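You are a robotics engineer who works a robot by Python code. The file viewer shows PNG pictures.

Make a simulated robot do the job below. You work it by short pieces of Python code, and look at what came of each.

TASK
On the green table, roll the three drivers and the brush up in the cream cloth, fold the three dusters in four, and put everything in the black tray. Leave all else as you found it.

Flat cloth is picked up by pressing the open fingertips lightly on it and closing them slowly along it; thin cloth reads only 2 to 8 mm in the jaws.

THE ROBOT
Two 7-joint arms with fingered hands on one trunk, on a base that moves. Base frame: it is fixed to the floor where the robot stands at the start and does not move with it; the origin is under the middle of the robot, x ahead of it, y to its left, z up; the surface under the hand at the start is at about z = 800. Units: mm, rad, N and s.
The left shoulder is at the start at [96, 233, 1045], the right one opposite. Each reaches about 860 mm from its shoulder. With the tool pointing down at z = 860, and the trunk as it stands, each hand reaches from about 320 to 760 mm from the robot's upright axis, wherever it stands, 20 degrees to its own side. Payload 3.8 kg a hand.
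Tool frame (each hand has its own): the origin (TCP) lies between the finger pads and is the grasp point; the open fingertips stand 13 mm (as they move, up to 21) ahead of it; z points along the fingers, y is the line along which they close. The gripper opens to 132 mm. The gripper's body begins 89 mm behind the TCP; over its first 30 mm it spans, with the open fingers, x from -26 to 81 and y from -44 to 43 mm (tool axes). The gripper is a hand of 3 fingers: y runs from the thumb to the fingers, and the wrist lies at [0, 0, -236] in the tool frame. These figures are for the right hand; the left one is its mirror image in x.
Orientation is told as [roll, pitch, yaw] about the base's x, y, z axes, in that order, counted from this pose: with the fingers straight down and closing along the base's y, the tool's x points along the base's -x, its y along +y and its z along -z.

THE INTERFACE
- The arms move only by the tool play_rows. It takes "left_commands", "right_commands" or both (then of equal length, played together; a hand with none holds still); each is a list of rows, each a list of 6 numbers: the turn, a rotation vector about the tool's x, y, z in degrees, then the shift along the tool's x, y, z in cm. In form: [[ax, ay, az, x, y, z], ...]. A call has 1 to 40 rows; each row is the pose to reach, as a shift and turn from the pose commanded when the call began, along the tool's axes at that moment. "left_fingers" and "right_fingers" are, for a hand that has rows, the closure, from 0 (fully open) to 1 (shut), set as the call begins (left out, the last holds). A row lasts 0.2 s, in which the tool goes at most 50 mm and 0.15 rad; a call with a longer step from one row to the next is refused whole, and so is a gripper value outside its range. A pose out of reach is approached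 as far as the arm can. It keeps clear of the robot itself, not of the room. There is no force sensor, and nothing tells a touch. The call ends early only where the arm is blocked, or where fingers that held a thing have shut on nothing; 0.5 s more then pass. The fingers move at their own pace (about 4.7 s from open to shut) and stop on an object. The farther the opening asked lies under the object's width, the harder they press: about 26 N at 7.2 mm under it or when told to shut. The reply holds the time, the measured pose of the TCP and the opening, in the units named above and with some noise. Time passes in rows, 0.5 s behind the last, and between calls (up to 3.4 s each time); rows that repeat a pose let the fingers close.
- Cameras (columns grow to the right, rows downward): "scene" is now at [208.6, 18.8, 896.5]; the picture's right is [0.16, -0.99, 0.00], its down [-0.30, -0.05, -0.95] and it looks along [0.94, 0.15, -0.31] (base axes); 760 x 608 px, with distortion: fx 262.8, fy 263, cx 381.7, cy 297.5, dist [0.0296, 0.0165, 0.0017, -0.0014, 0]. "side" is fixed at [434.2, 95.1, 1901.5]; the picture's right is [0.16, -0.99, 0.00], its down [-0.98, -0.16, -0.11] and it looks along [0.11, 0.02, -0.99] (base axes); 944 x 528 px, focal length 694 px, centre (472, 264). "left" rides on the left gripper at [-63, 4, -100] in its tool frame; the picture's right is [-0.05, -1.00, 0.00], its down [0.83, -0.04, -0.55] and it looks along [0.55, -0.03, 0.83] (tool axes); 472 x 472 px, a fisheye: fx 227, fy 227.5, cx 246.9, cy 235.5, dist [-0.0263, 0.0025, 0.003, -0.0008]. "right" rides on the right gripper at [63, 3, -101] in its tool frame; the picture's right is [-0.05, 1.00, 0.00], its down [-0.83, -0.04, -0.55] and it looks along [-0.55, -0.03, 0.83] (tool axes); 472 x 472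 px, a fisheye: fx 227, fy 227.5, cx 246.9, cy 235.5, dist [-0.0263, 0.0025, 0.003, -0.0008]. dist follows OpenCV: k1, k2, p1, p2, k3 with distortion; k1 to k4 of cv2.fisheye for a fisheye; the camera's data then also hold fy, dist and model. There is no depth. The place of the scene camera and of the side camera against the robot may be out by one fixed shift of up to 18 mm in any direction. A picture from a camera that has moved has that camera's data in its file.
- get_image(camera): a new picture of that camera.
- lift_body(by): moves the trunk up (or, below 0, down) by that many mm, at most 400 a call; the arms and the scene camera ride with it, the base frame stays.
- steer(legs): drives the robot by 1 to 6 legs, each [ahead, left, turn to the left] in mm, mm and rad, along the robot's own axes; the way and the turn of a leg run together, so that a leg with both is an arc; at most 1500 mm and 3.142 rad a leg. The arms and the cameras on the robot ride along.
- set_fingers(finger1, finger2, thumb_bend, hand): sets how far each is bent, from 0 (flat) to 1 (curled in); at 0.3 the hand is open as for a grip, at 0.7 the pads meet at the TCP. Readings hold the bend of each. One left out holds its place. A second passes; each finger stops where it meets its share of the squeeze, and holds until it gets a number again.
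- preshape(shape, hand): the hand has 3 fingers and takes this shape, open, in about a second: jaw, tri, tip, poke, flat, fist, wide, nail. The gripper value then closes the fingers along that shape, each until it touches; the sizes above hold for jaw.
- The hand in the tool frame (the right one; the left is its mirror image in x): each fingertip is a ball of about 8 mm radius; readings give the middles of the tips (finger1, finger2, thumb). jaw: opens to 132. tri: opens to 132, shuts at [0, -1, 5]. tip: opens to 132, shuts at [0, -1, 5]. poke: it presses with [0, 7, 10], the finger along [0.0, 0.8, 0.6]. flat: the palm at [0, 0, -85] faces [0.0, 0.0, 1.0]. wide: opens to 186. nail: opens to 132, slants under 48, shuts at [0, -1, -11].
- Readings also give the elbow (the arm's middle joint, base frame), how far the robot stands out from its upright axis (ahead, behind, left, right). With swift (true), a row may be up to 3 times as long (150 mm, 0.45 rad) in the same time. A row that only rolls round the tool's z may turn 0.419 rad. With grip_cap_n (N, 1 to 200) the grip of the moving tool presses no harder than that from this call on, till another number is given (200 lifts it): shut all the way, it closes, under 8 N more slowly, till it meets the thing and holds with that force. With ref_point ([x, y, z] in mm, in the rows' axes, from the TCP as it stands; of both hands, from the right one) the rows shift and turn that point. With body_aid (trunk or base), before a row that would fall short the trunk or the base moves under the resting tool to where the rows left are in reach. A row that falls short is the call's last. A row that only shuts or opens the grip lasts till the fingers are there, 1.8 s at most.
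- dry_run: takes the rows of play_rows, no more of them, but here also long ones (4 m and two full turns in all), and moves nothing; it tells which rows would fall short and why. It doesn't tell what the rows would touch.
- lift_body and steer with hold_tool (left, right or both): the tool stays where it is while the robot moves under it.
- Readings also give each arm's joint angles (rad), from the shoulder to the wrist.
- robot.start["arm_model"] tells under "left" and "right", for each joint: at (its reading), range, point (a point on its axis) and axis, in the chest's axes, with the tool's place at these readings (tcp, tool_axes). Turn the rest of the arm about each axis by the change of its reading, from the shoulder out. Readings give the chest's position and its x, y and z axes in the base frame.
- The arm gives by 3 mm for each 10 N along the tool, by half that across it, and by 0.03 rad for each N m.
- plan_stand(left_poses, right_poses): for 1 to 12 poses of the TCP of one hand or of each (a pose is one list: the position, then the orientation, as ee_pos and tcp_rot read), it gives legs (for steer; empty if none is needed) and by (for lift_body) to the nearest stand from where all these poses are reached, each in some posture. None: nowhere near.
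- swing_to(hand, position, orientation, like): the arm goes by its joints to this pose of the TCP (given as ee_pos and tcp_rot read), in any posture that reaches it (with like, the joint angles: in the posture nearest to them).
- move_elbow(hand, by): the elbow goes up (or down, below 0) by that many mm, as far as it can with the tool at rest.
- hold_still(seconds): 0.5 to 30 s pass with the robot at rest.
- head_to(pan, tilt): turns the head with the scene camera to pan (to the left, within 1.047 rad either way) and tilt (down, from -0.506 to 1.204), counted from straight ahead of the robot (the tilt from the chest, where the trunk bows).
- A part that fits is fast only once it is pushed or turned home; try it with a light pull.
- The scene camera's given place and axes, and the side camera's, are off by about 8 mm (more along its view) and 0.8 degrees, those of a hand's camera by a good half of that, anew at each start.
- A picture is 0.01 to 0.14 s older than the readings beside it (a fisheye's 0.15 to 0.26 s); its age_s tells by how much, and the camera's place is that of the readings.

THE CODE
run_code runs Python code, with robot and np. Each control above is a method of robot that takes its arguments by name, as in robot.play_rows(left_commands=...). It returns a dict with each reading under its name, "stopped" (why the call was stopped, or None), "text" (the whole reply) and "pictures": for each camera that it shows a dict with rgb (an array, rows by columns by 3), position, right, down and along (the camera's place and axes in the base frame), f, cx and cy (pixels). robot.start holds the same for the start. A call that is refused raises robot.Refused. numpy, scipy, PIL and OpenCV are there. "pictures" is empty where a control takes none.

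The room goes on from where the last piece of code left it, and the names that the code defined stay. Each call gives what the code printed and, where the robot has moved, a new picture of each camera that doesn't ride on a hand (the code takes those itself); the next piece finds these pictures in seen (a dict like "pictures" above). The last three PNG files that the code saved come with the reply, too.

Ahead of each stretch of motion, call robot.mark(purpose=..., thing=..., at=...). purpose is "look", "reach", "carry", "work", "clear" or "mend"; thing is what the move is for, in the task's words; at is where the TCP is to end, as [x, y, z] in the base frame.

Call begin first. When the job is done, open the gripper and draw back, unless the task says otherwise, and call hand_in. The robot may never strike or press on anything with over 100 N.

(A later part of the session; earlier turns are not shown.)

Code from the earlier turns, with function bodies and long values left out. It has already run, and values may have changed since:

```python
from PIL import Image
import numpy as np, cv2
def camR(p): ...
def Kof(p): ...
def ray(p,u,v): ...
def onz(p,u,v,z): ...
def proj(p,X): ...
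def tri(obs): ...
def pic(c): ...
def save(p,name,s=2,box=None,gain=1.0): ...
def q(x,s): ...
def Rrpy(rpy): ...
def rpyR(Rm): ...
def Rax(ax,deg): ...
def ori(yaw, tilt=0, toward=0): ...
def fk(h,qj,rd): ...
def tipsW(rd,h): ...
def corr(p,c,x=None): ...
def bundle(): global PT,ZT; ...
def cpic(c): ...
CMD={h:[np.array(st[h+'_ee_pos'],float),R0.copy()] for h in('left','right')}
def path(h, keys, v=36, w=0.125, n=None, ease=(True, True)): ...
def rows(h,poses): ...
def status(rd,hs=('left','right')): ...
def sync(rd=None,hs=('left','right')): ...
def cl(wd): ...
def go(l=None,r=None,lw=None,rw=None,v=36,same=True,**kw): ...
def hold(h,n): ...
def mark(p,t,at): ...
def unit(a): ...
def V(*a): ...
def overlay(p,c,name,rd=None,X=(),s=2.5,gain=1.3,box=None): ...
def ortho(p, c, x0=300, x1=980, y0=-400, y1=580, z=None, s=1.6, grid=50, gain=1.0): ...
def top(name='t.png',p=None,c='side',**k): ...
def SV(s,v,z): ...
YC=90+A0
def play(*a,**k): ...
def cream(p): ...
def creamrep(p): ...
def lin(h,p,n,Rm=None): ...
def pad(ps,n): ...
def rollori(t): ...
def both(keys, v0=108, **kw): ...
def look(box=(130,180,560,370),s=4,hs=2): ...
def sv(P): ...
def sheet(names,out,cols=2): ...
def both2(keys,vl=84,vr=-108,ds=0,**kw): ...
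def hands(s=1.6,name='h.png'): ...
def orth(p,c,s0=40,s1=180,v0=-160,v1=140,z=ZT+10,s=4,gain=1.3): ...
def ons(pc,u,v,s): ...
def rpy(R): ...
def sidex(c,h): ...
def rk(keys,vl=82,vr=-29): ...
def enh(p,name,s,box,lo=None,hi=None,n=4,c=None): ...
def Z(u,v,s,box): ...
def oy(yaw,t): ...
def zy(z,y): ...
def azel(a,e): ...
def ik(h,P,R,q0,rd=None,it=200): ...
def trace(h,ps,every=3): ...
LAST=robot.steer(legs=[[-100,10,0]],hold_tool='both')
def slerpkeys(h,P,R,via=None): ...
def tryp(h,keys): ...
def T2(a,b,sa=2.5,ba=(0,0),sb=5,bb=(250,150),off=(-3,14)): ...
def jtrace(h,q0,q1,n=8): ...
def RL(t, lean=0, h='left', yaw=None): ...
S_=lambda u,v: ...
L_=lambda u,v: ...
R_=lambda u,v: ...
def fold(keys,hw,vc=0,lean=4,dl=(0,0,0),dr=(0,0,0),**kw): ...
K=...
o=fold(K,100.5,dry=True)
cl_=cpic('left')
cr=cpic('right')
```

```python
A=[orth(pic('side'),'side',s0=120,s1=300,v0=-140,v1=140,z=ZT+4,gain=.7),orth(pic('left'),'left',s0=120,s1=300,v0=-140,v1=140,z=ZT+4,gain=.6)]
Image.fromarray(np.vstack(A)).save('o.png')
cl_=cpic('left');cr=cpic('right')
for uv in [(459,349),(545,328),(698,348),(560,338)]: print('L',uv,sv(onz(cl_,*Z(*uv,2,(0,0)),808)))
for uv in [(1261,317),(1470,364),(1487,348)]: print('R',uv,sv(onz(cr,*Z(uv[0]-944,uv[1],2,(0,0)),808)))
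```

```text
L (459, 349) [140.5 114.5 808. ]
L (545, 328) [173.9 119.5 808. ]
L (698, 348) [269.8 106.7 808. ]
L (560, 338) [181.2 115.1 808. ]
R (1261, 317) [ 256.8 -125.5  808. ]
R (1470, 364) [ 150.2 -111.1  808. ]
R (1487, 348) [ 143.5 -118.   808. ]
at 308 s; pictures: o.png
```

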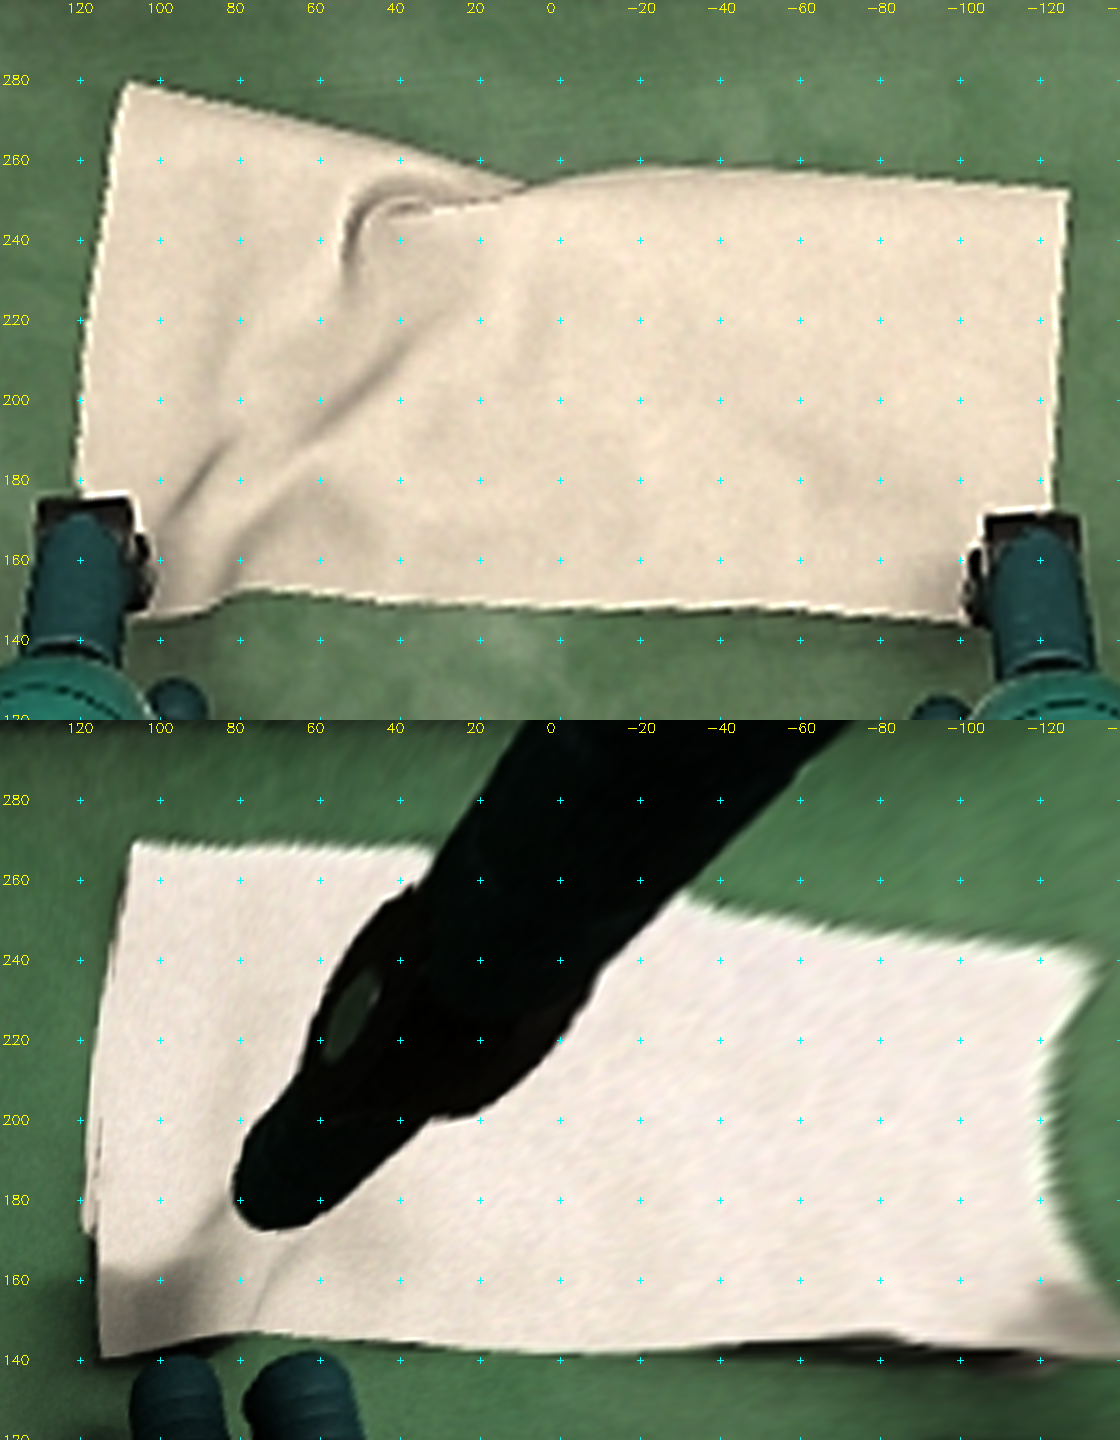

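```python
RM=ori(2.5)
kl=[(SV(165,50,862),ori(52,14,4.5),24),(SV(200,-2,850),ori(8,2,4.5),20),(SV(203,-5,836),RM,10)]
kr=[(SV(150,-150,895),rollori(-22),24),(V(620,-140,925),oy(100,-14),24)]
trace('left',path('left',kl),4)
pl_=path('left',kl);pr_=path('right',kr)
o=play(pl_,pr_,dry=True)
if 'every row' in o['text']:
    mark('reach','white duster',SV(203,-5,815));play(pl_,pr_,lw=38,rw=32)
    Image.fromarray(orth(pic('left'),'left',s0=120,s1=300,v0=-140,v1=140,z=ZT+4,gain=.6)).save('o.png');enh(pic('scene'),'c.png',4,(200,270,540,440),lo=0);overlay(pic('right'),'right','r.png',s=2.5,gain=1.2)
```

```text
3 [1.99, 1.13, -1.24, 2.1, -1.81, 1.49, 1.11] 0.0 elbow [ 356.  457. 1074.] wrist [ 451.  173. 1077.]
7 [2.06, 0.99, -1.27, 1.86, -1.67, 1.54, 0.57] 0.0 elbow [ 383.  415. 1080.] wrist [ 503.  141. 1092.]
11 [2.08, 0.85, -1.28, 1.61, -1.58, 1.57, 0.03] 0.0 elbow [ 403.  374. 1076.] wrist [ 551.  114. 1093.]
15 [2.08, 0.73, -1.29, 1.38, -1.52, 1.61, -0.44] 0.0 elbow [ 416.  337. 1067.] wrist [ 593.   96. 1082.]
16 [2.07, 0.71, -1.3, 1.34, -1.52, 1.6, -0.51] 0.0 elbow [ 418.  332. 1061.] wrist [ 599.   95. 1072.]
every row is in reach
left fingertips at the last pose, as now bent (base frame): [[610.0, 113.0, 831.0], [586.0, 112.0, 831.0], [600.0, 77.0, 832.0]]
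right fingertips at the last pose, as now bent (base frame): [[607.0, -155.0, 916.0], [602.0, -131.0, 916.0], [638.0, -137.0, 926.0]]
left [598.3, 95.1, 836.2] err [-1.   0.1  0.2] [ 0.  -0.2 -0.2] w 37.4 tips [[-12.0, 26.8, 4.6], [11.9, 27.2, 5.0], [-0.4, -28.1, 3.5]] q [2.06, 0.71, -1.28, 1.35, -1.53, 1.61, -0.51]
right [619.0, -140.2, 925.4] err [-1.  -0.2  0.4] [0.1 0.  0.1] w 31.2 tips [[12.4, 24.7, 5.6], [-11.3, 24.6, 4.5], [-0.4, -25.1, 3.6]] q [1.96, 1.22, -1.02, 1.75, 1.53, -1.66, -2.26]
at 312 s; pictures: scene, side, o.png, c.png, r.png
```

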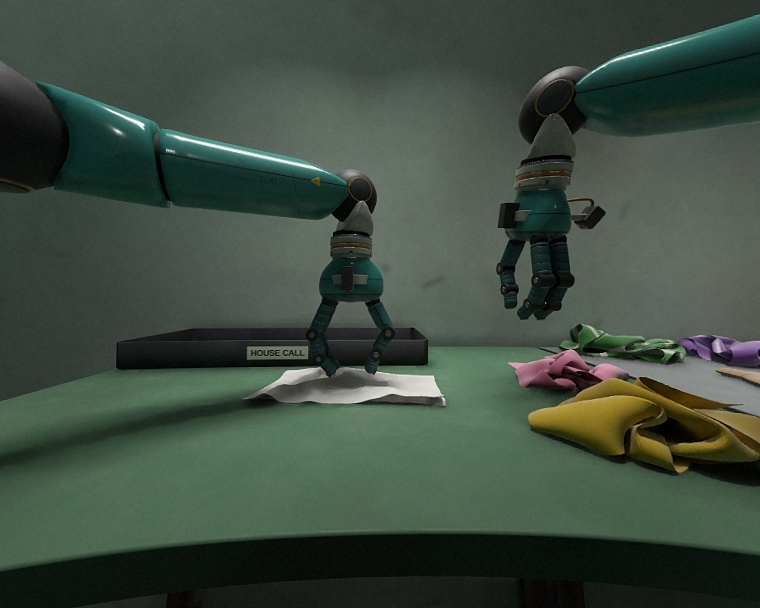

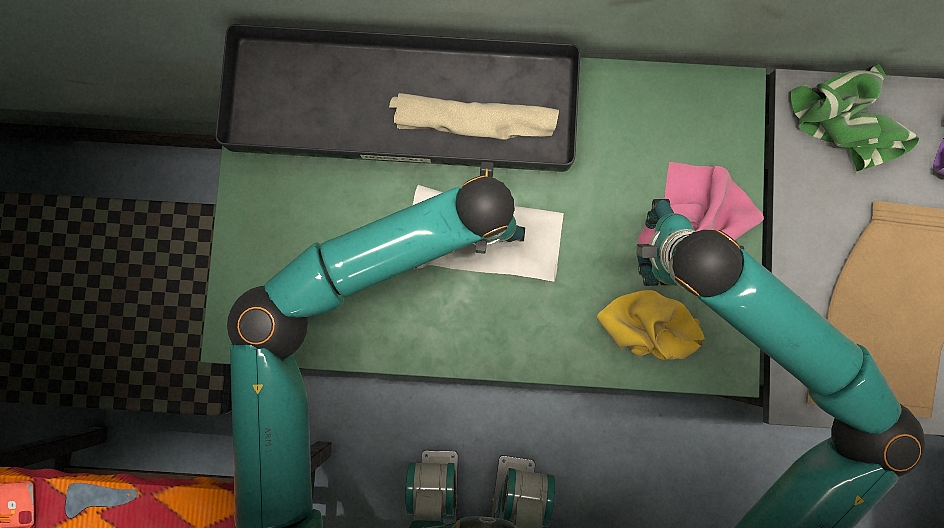

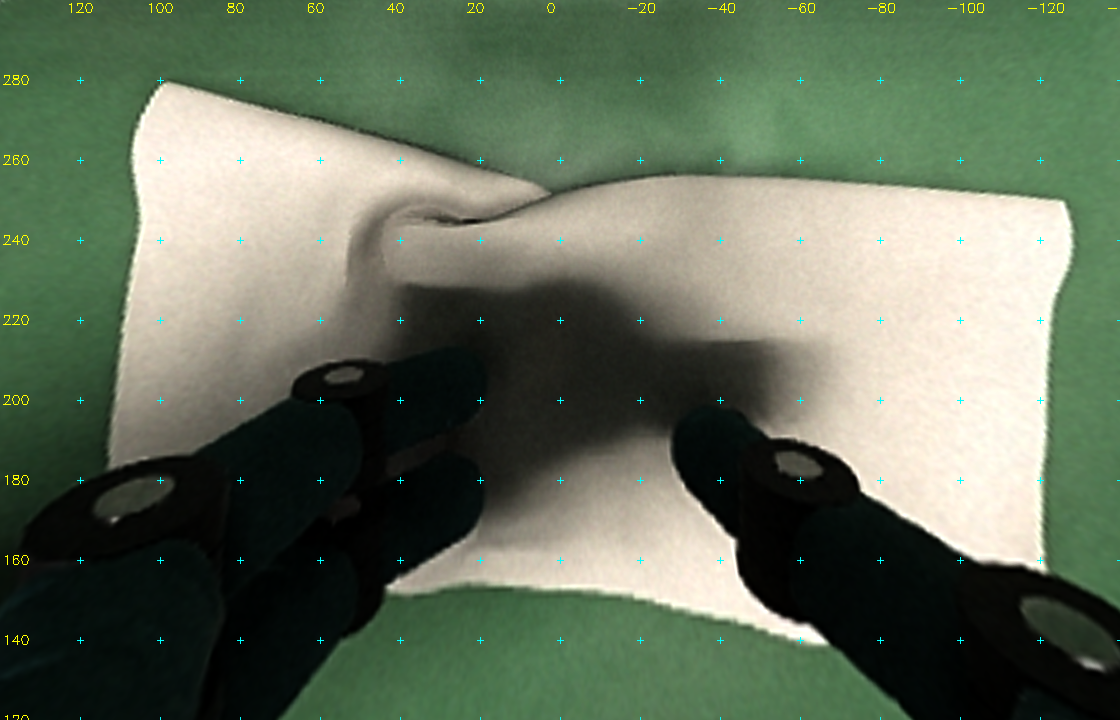

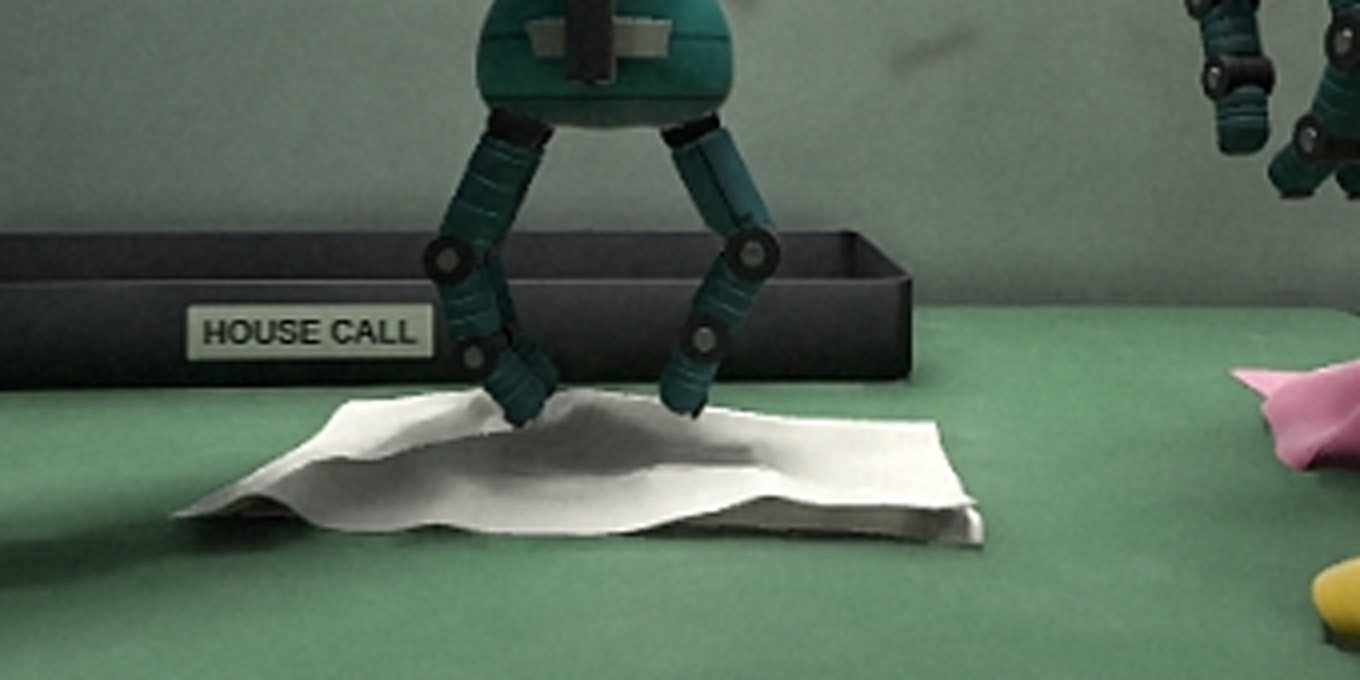

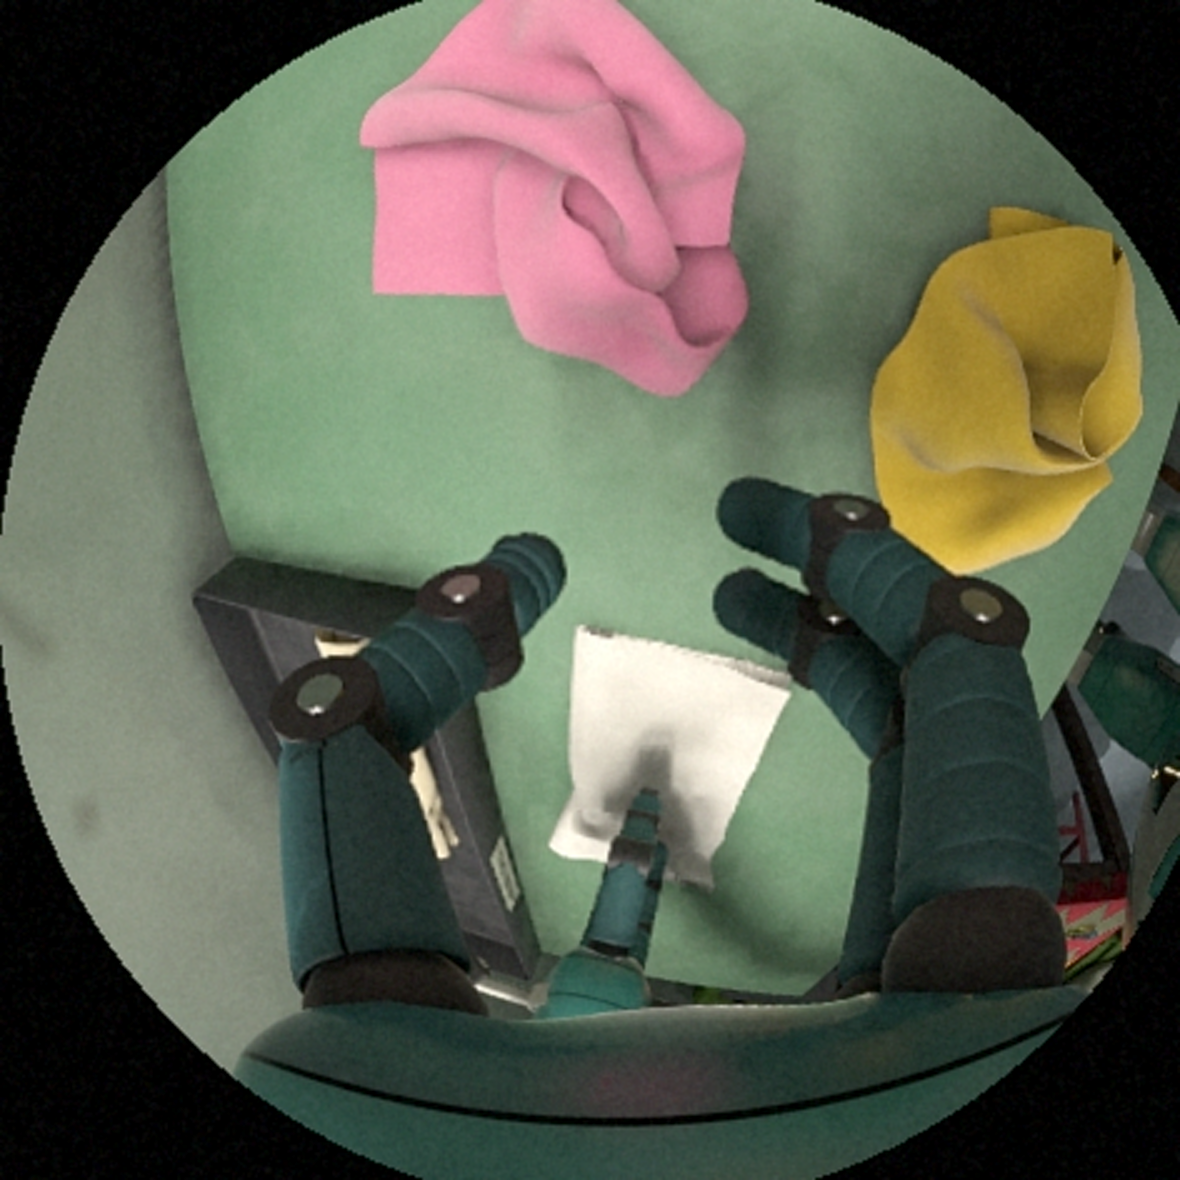

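```python
mark('reach','white duster',SV(203,-6,815))
go(l=[(SV(203,-6,823),RM,9),(SV(203,-6,815),RM,5)])
play(l=hold('left',1),lw=0,grip_cap_n=20)
overlay(pic('left'),'left','a.png',s=2,gain=.9)
mark('work','white duster',SV(203,-6,885))
go(l=[(SV(203,-6,840),RM,12),(SV(203,-6,885),RM,18)])
overlay(pic('left'),'left','b.png',s=2,gain=.9);sheet(['a.png','b.png'],'h.png');enh(pic('scene'),'c.png',5,(230,270,480,420),lo=0);overlay(pic('right'),'right','r.png',s=5,gain=1.1,box=(190,210,360,390))
```

```text
left [599.2, 94.2, 816.9] err [-0.2  0.2  1.9] [ 0.  -0.2 -0.1] w 37.6 tips [[-12.0, 26.8, 4.6], [11.9, 27.2, 5.0], [-0.4, -28.1, 3.5]] q [2.04, 0.7, -1.29, 1.35, -1.55, 1.58, -0.51]
left [599.1, 93.6, 817.2] err [-0.3 -0.4  2.2] [-0.2 -0.3 -0.1] w 0.0 tips [[-12.3, 5.0, 4.7], [12.2, 5.5, 3.9], [0.5, -5.4, 3.9]] q [2.04, 0.7, -1.29, 1.35, -1.55, 1.58, -0.5]
left [598.8, 94.1, 885.2] err [-0.6  0.1  0.2] [ 0.  -0.2  0. ] w 0.0 tips [[-12.5, 4.7, 5.5], [12.2, 5.5, 3.9], [0.5, -5.4, 3.9]] q [2.14, 0.71, -1.24, 1.32, -1.48, 1.69, -0.52]
at 318 s; pictures: scene, side, h.png, c.png, r.png
```

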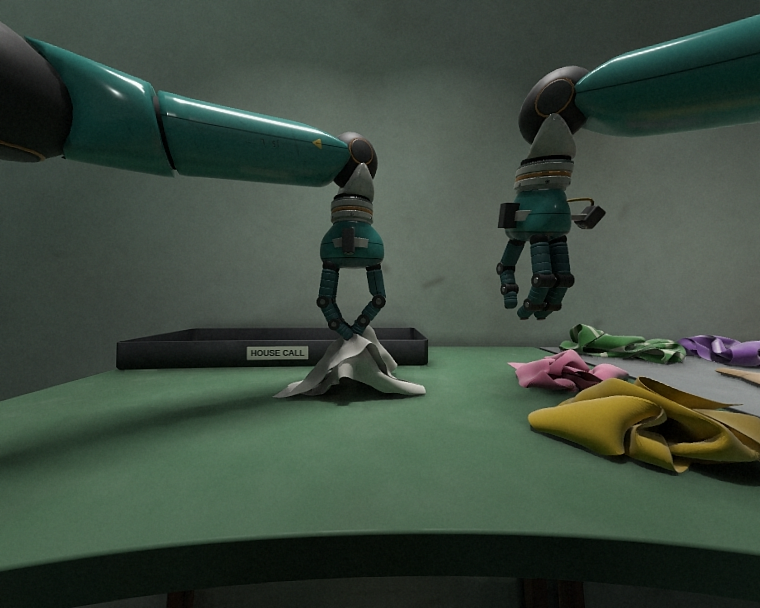

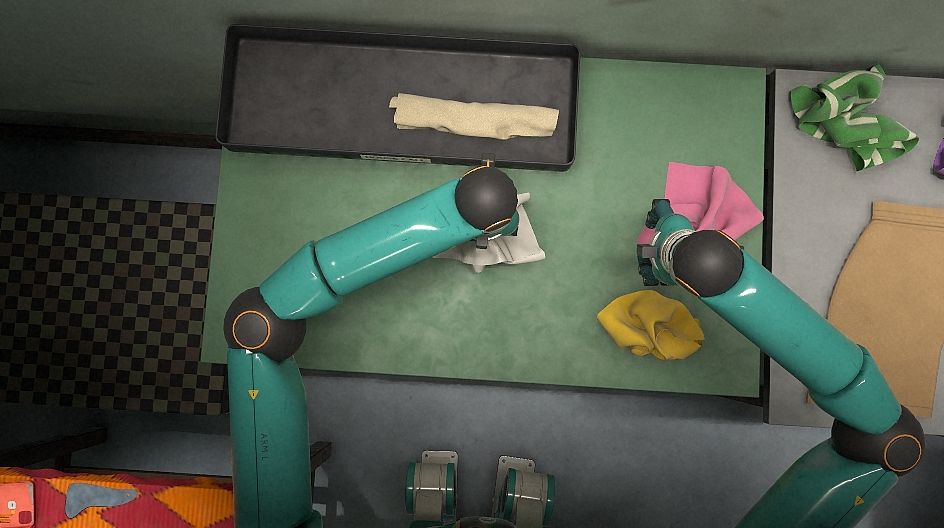

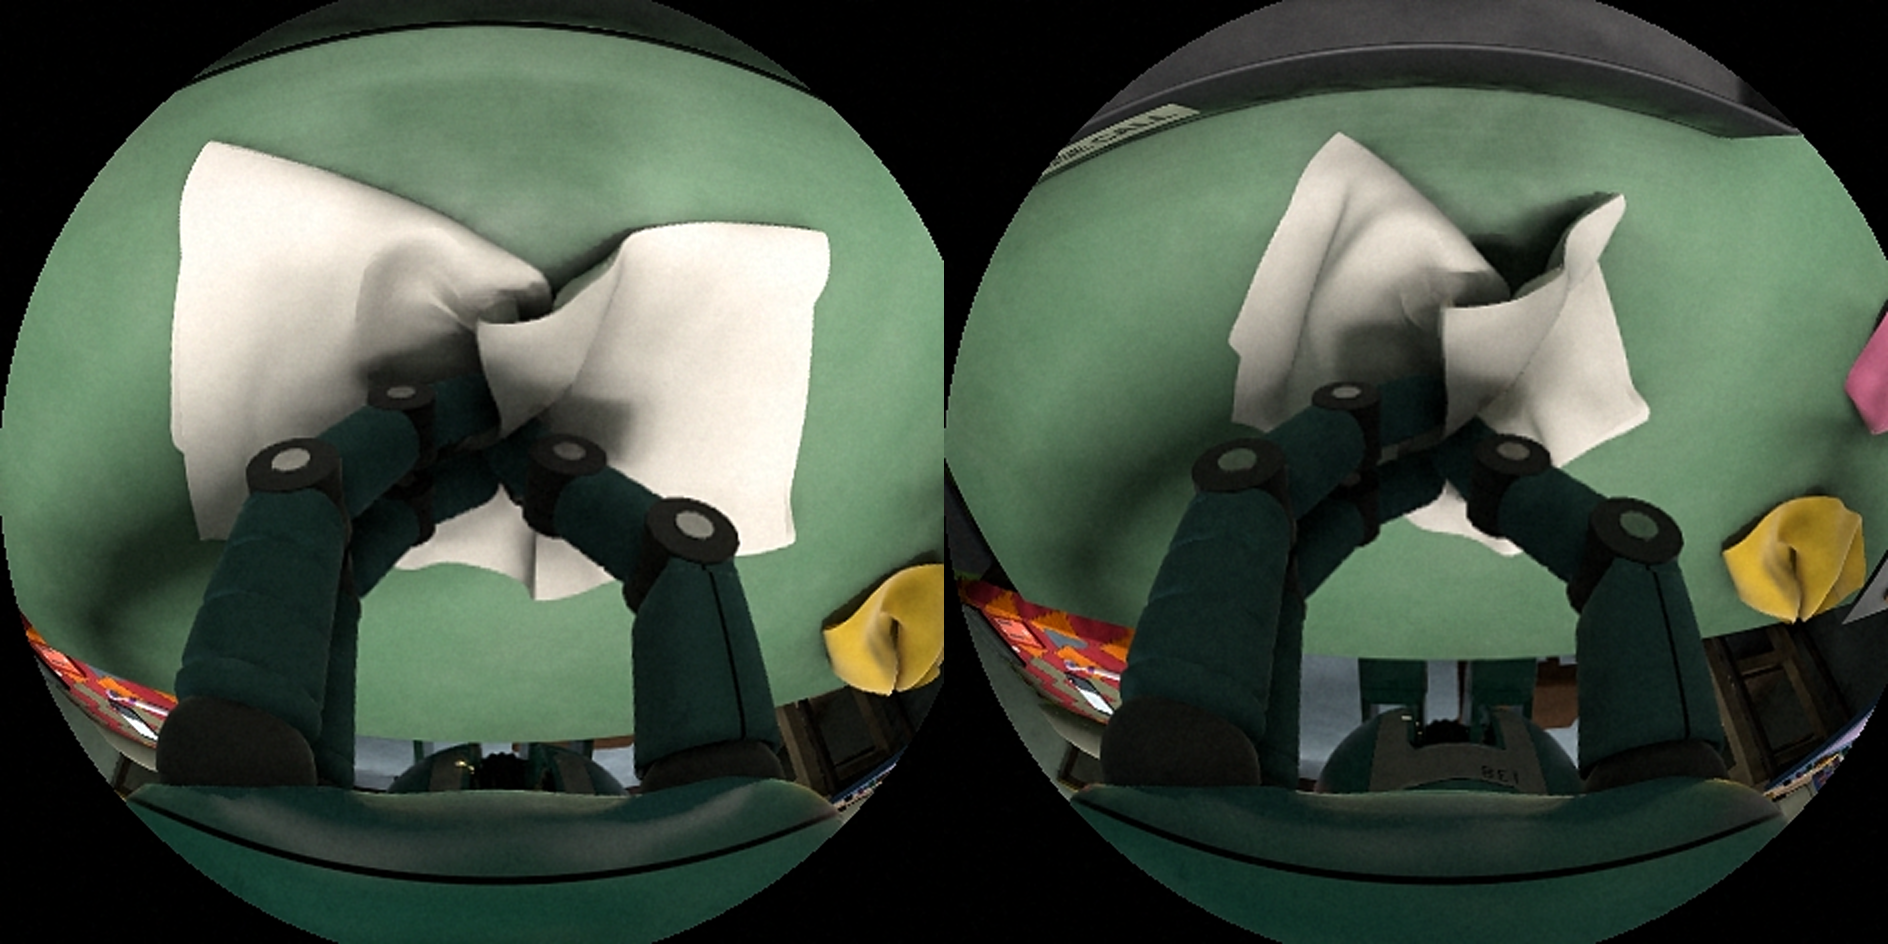

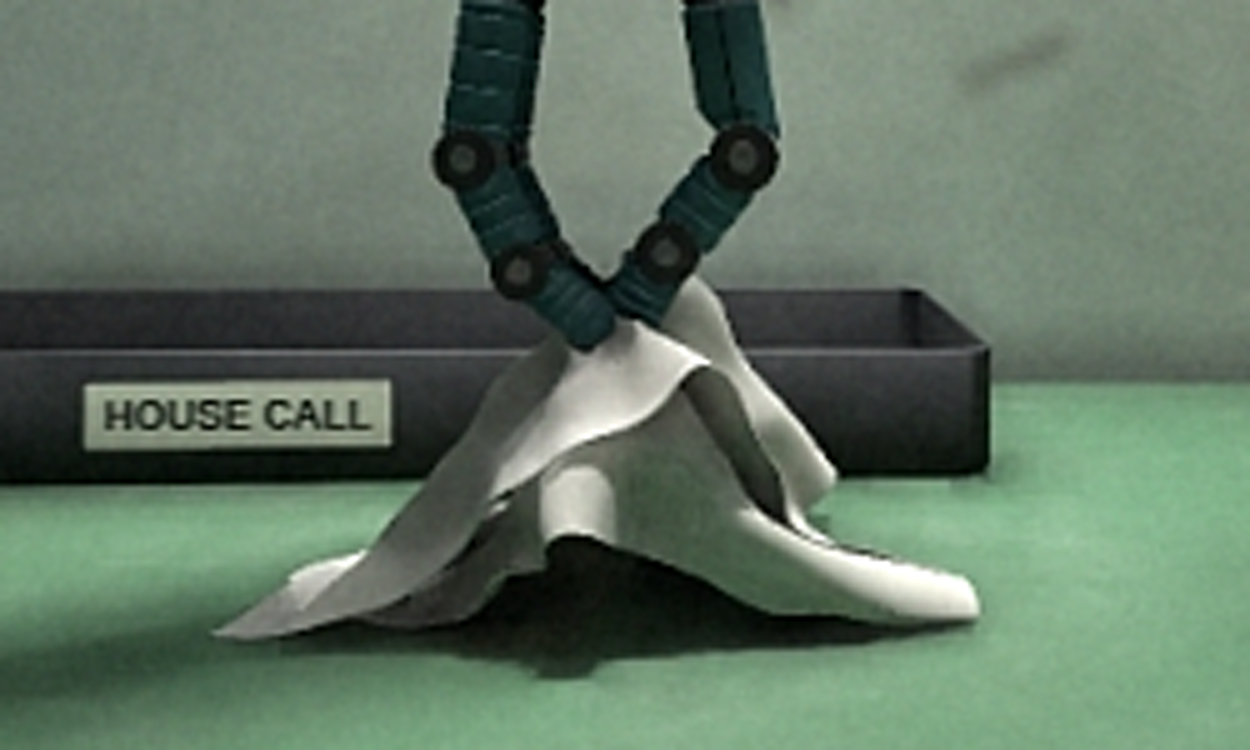

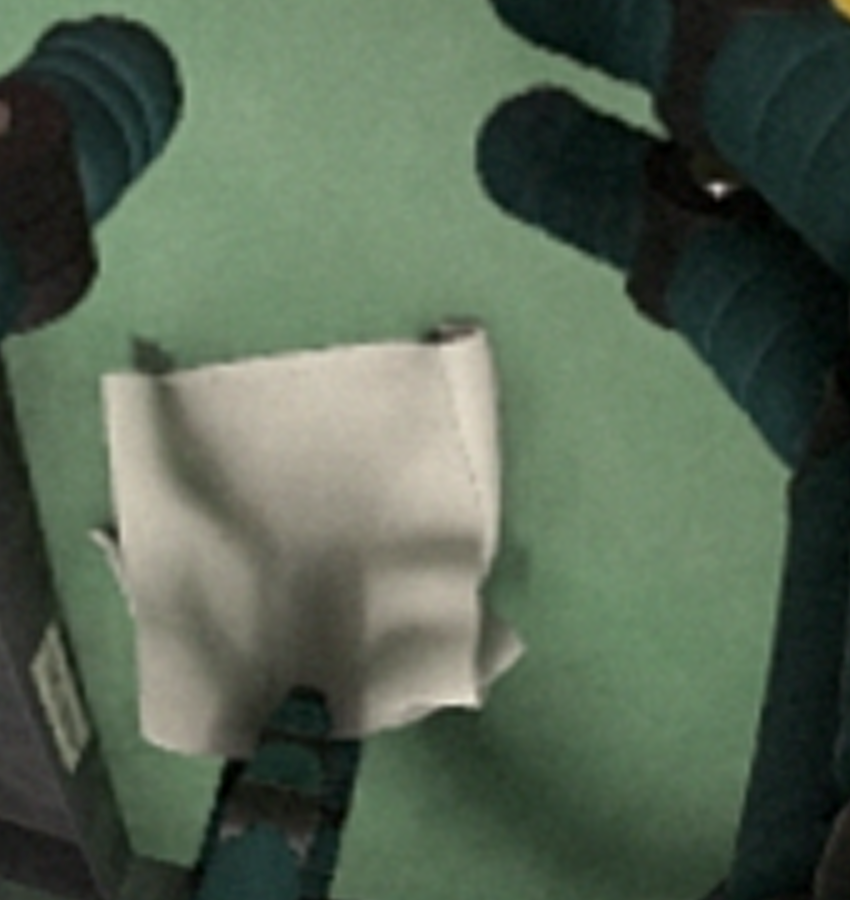

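```python
kl=[(SV(200,-4,960),ori(35,6,-40),26),(V(592,85,1030),ori(YC,16,-45),26)]
kr=[(V(605,-135,940),ori(97,40,60),24),(V(592,-105,945),ori(YC,66,82),24)]
trace('right',path('right',kr),3);o=go(l=kl,r=kr,dry=True)
if 'every row' in o['text']:
    mark('mend','white duster',V(592,85,1030));go(l=kl,r=kr,rw=36);print(LAST['right_elbow'])
    hands(s=2);enh(pic('scene'),'c.png',5,(270,190,520,400),c='scene',lo=0);enh(pic('side'),'s.png',7,(440,160,600,300),c='side')
```

```text
2 [1.8, 1.38, -0.89, 1.86, 1.64, -1.39, -2.28] 0.0 elbow [ 367. -439. 1071.] wrist [ 543. -210. 1147.]
5 [1.56, 1.55, -0.76, 1.92, 1.88, -1.01, -2.42] 0.0 elbow [ 318. -480. 1062.] wrist [ 529. -275. 1115.]
8 [1.34, 1.52, -0.64, 1.82, 2.3, -0.88, -2.72] 0.0 elbow [ 310. -487. 1032.] wrist [ 550. -312. 1066.]
10 [1.26, 1.45, -0.59, 1.76, 2.44, -0.9, -2.83] 0.0 elbow [ 314. -483. 1010.] wrist [ 562. -319. 1041.]
every row is in reach
left fingertips at the last pose, as now bent (base frame): [[587.0, 95.0, 1021.0], [588.0, 72.0, 1028.0], [598.0, 85.0, 1027.0]]
right fingertips at the last pose, as now bent (base frame): [[571.0, -104.0, 927.0], [567.0, -95.0, 949.0], [617.0, -103.0, 949.0]]
left [591.1, 84.5, 1030.1] err [-0.9 -0.5  0.1] [-0.1  0.1 -0.2] w 0.0 tips [[-12.2, 6.3, 6.0], [12.2, 5.5, 3.9], [0.2, -5.2, 4.2]] q [2.34, 0.88, -1.18, 1.44, -1.35, 1.62, 1.14]
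right [591.6, -105.3, 945.6] err [-0.4 -0.3  0.6] [ 0.1 -0.1 -0. ] w 34.8 tips [[12.2, 25.6, 5.6], [-12.2, 26.1, 5.4], [0.0, -26.5, 4.7]] q [1.23, 1.43, -0.53, 1.76, 2.4, -0.92, -2.8]
[314.0, -482.1, 1002.0]
at 322 s; pictures: scene, side, h.png, c.png, s.png
```

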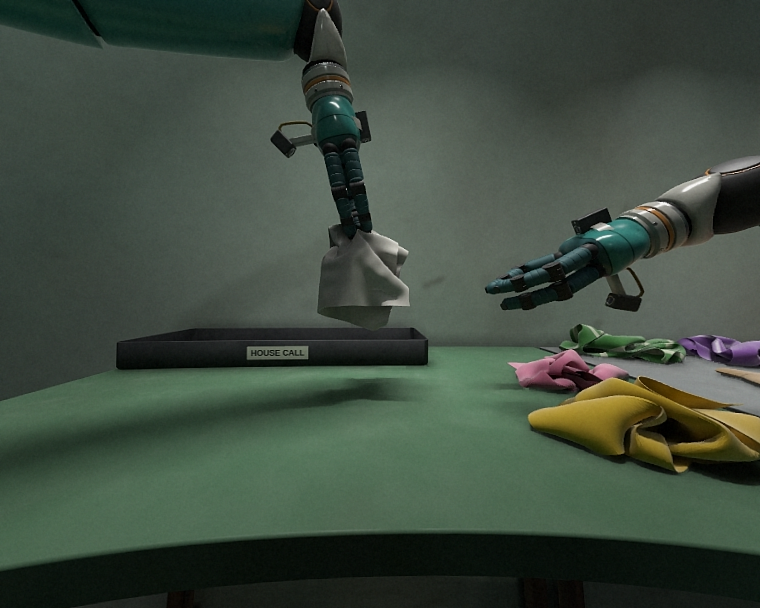

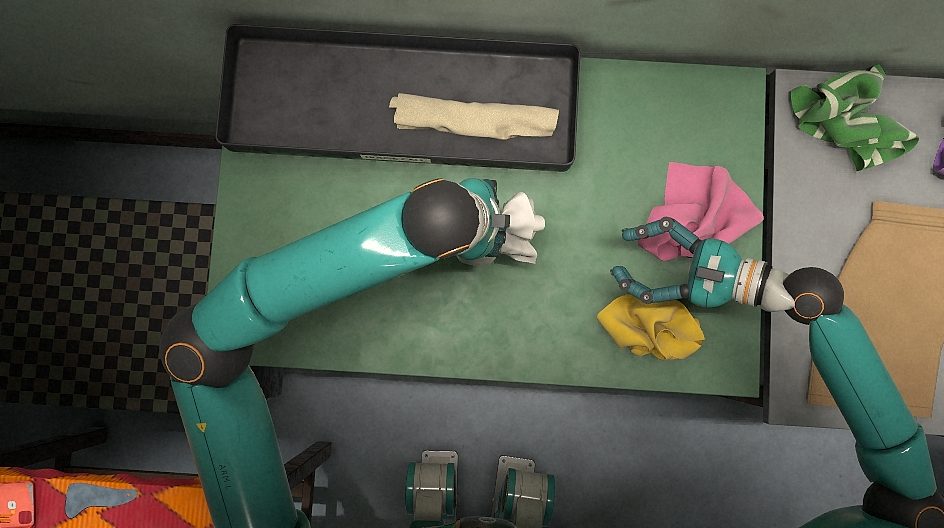

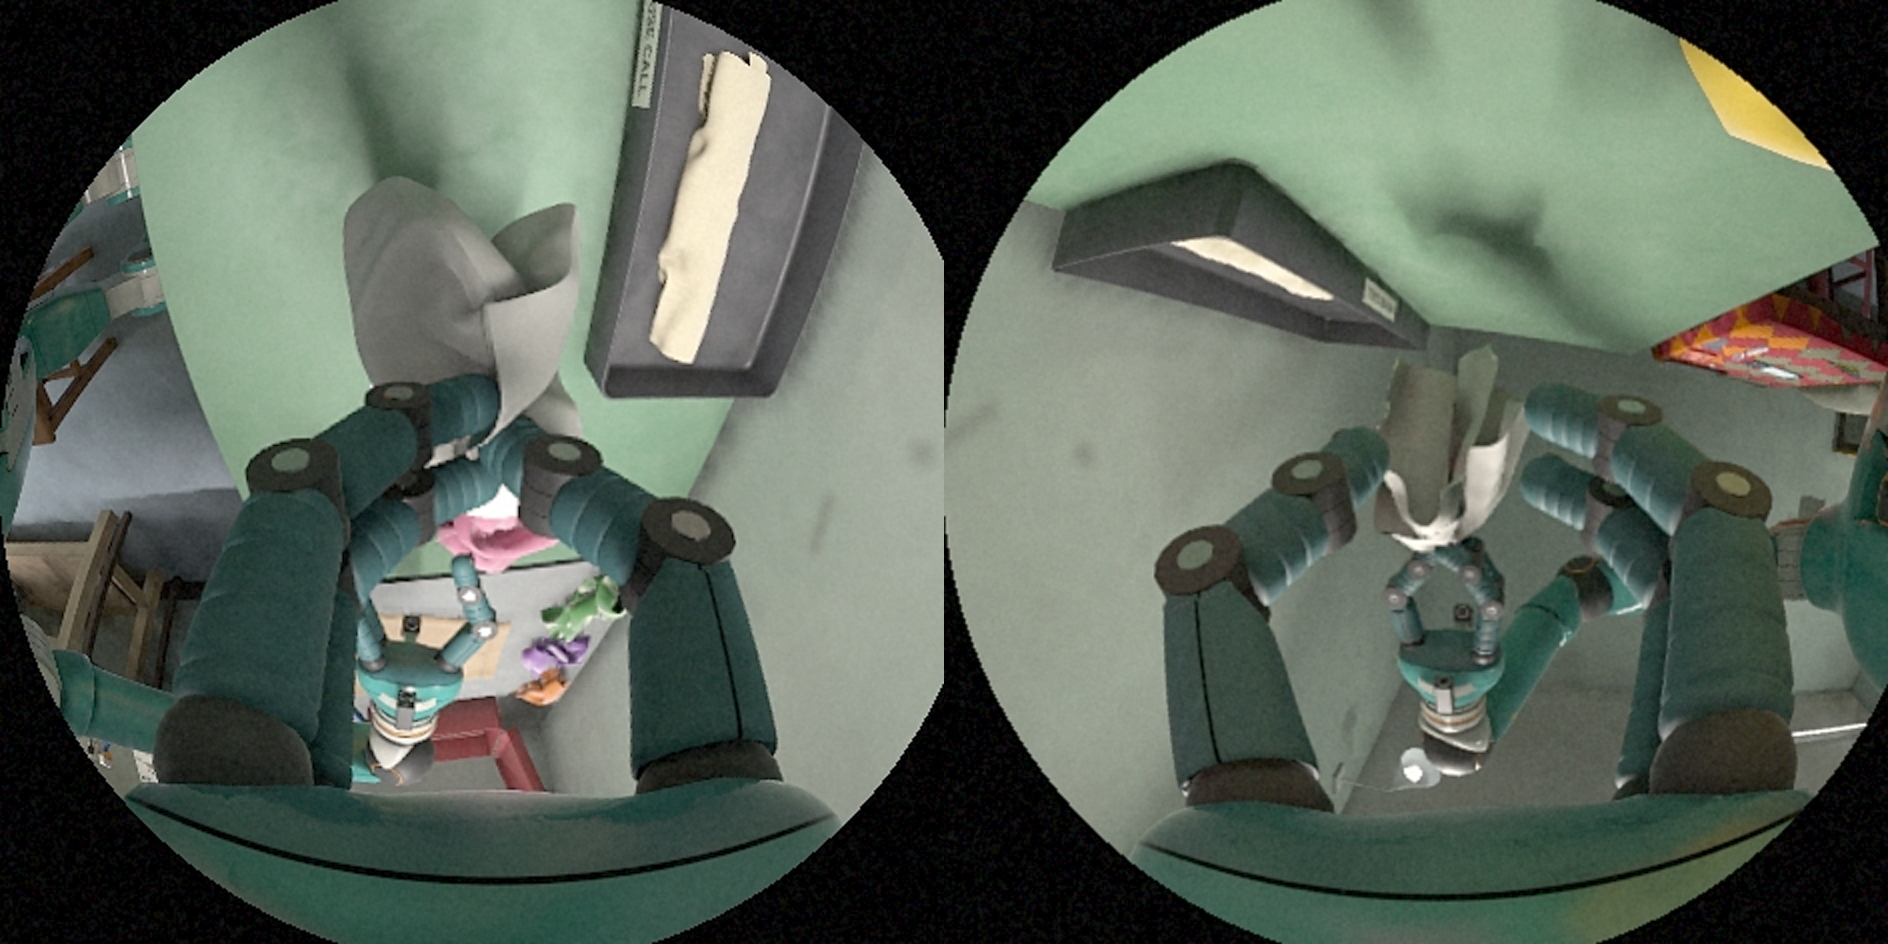

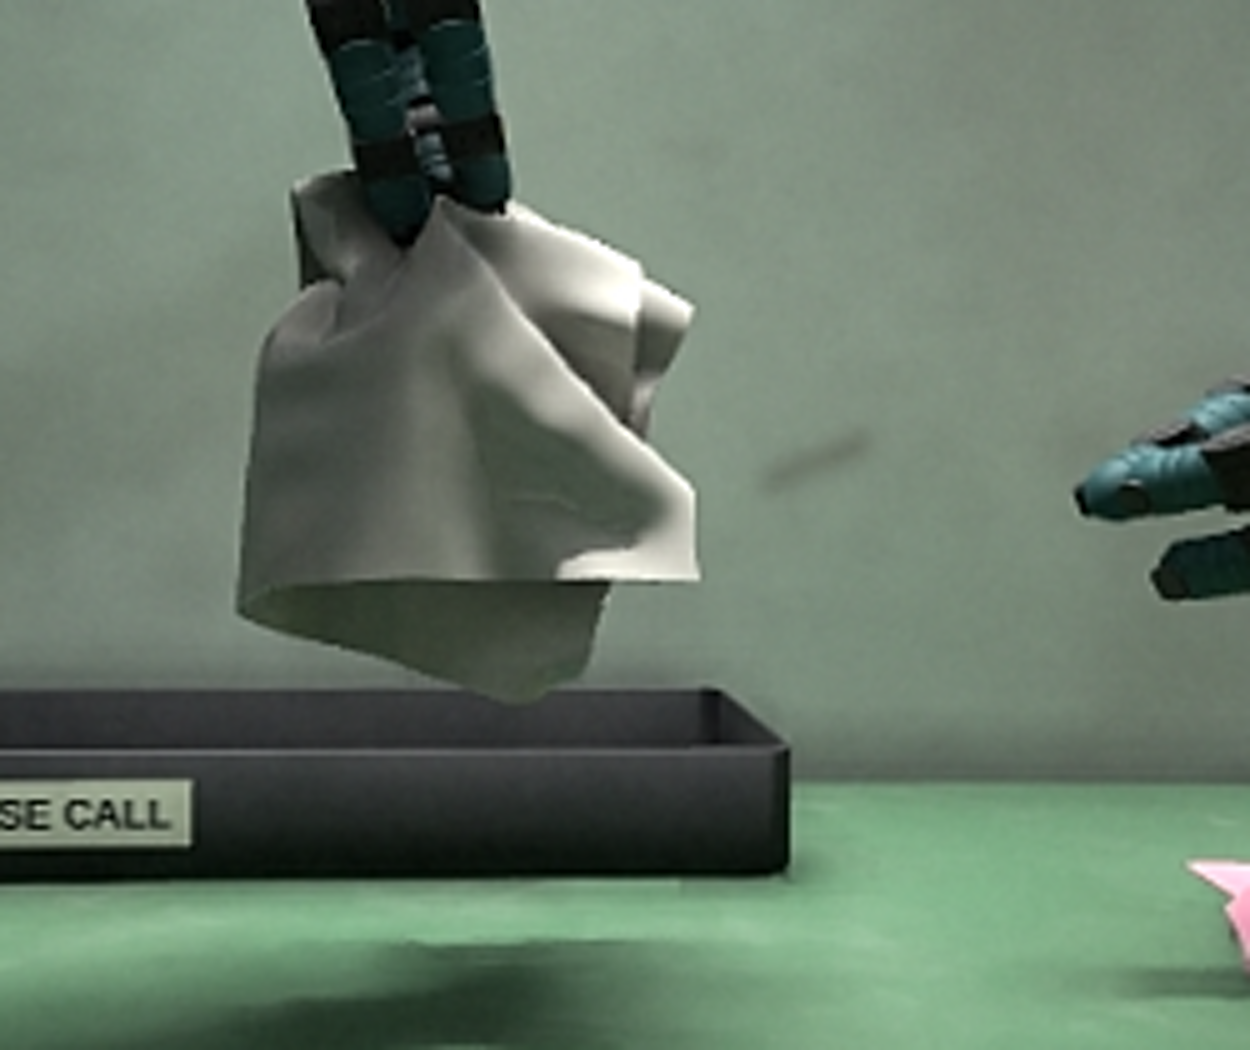

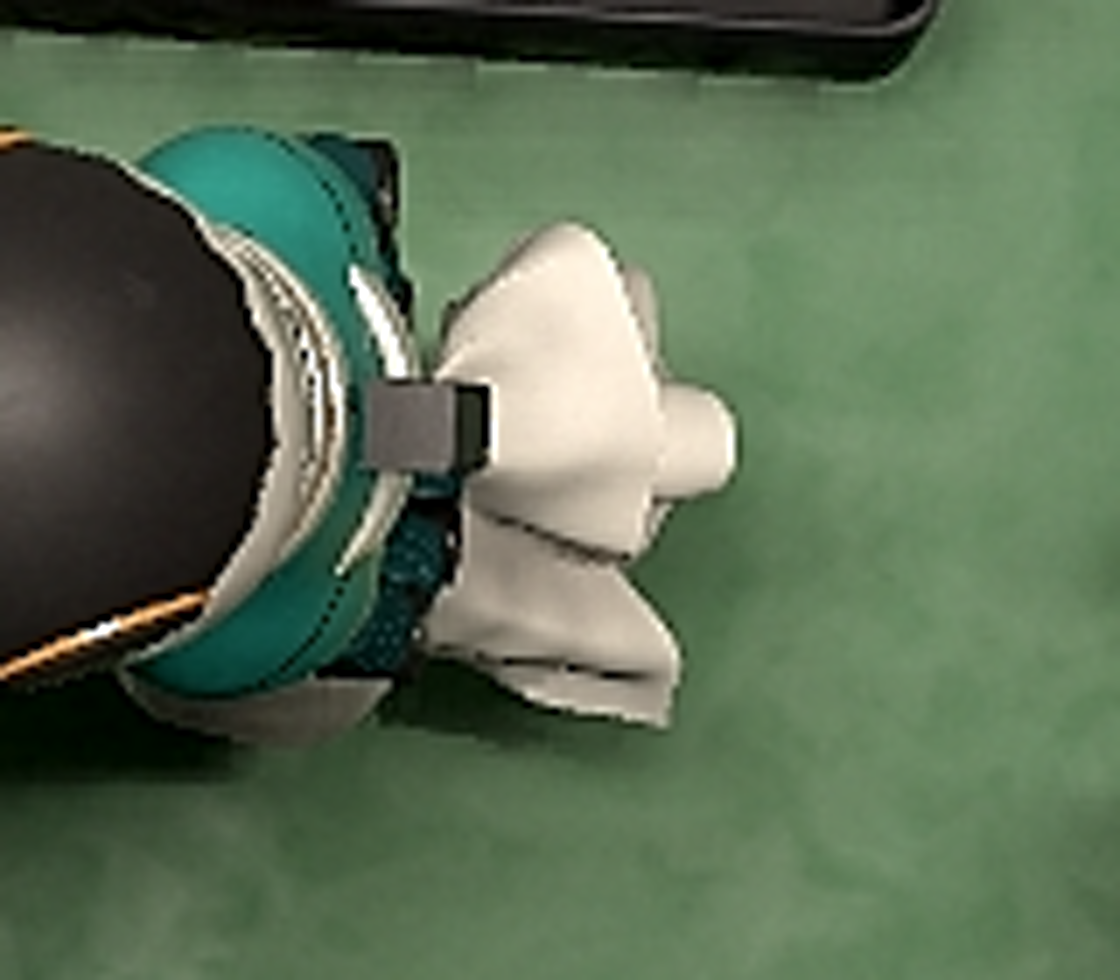

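```python
cl_=cpic('left');cs=cpic('scene');cr=cpic('right');cd=cpic('side')
enh(pic('right'),'r.png',9,(205,160,310,285),c='right')
S_=lambda u,v:(cs,*Z(u-3,v+14,5,(270,190)));D_=lambda u,v:(cd,*Z(u,v,7,(440,160)));R_=lambda u,v:(cr,*Z(u-944,v,2,(0,0)))
for nm,o in [('D',[S_(700,580),D_(668,725)]),('Dup',[S_(695,492),D_(680,660)]),('D r',[S_(700,580),R_(1527,418)]),('bot',[S_(560,578),D_(520,700)])]:
    X,e=tri(o);print(nm,X,np.round(e,1),(proj(cr,X)[0]-(205,160))*9)
for t in tipsW(LAST,'right'): print(t,proj(cd,t)[0],proj(cs,t)[0])
```

```text
D [557.2  17.6 922.5] [0.6 0.6] [843.1 364.9]
Dup [567.7  18.8 944.5] [0.7 0.7] [726.  531.7]
D r [563.6  16.8 927.4] [5.1 5.1] [785.4 396.2]
bot [557.3  50.2 922.9] [1.7 1.7] [807.5 368.5]
[ 569.2 -104.1  927.3] [622.5 268.1] [506.6 304.9]
[564.8 -94.  949.1] [618.2 268.5] [499.6 287.3]
[ 618.1 -102.3  949. ] [629.5 231.6] [491.6 288.6]
at 322 s; pictures: r.png
```

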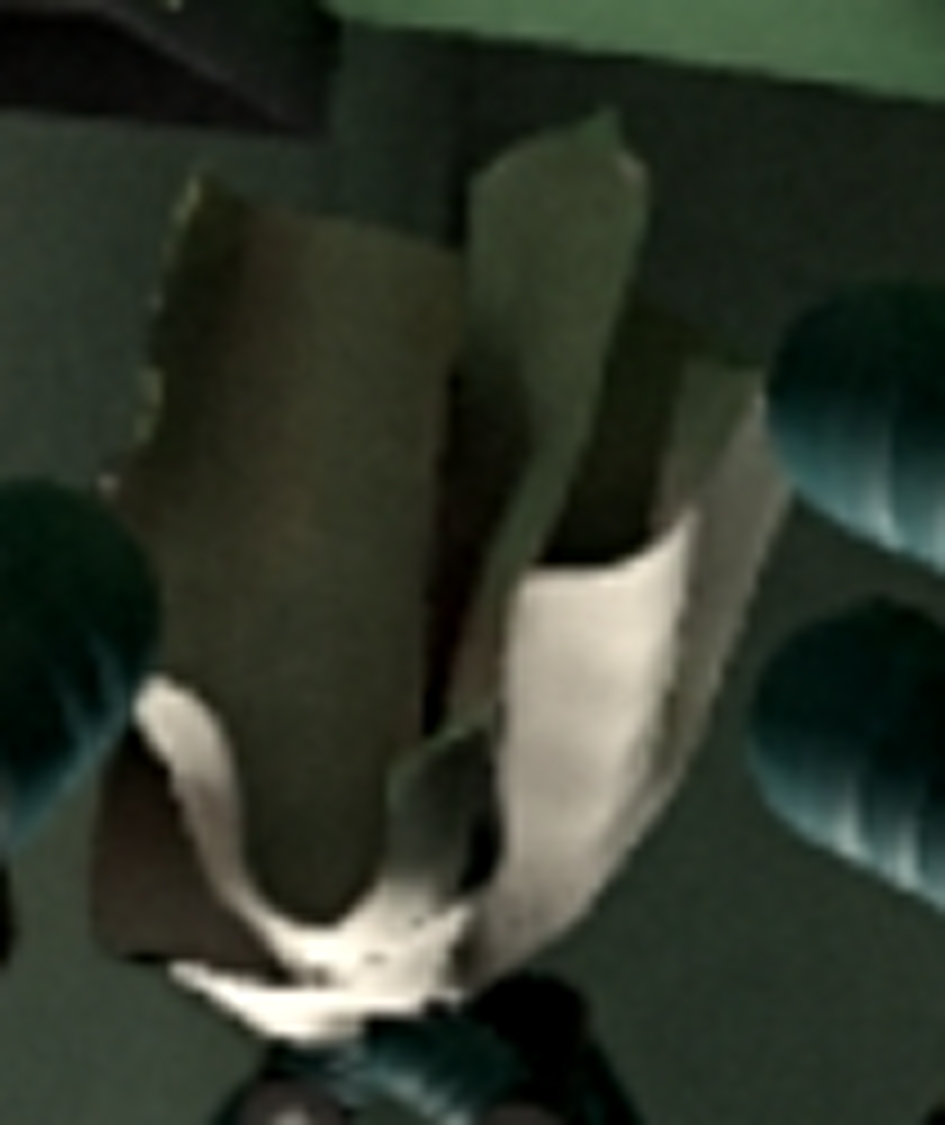

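```python
RC=zy(azel(78,-13),azel(168,0));G=V(566,27,936)
kr=[(G-RC[:,2]*50+V(0,0,-4),RC,22),(G,RC,12)]
trace('right',path('right',kr),2);o=go(r=kr,dry=True)
if 'every row' in o['text']:
    mark('mend','white duster',G);go(r=kr,rw=24);print(LAST['right_elbow'])
    overlay(pic('right'),'right','r.png',s=4,gain=1.5,box=(130,70,360,300));enh(pic('side'),'s.png',8,(470,180,600,300));enh(pic('scene'),'c.png',6,(310,220,470,350),lo=0)
```

```text
1 [1.18, 1.42, -0.54, 1.88, 2.42, -0.74, -2.69] 0.0 elbow [ 310. -484.  993.] wrist [ 538. -293. 1021.]
3 [1.18, 1.39, -0.61, 2.02, 2.38, -0.5, -2.55] 0.0 elbow [ 314. -480.  982.] wrist [ 510. -254.  998.]
5 [1.28, 1.35, -0.72, 2.03, 2.3, -0.43, -2.45] 0.0 elbow [ 333. -466.  982.] wrist [ 510. -226.  994.]
7 [1.36, 1.3, -0.81, 2.01, 2.23, -0.39, -2.39] 0.0 elbow [ 349. -452.  981.] wrist [ 516. -204.  990.]
8 [1.38, 1.28, -0.83, 2.0, 2.21, -0.38, -2.38] 0.0 elbow [ 354. -448.  980.] wrist [ 518. -198.  989.]
every row is in reach
right fingertips at the last pose, as now bent (base frame): [[541.0, 35.0, 923.0], [542.0, 39.0, 947.0], [593.0, 25.0, 935.0]]
right [565.1, 27.0, 936.2] err [-0.9 -0.   0.2] [ 0.  -0.   0.1] w 23.6 tips [[12.5, 20.0, 5.0], [-11.2, 20.5, 5.4], [-0.2, -21.2, 3.8]] q [1.29, 1.22, -0.69, 2.0, 2.06, -0.46, -2.26]
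[350.9, -444.0, 956.0]
at 324 s; pictures: scene, side, r.png, s.png, c.png
```

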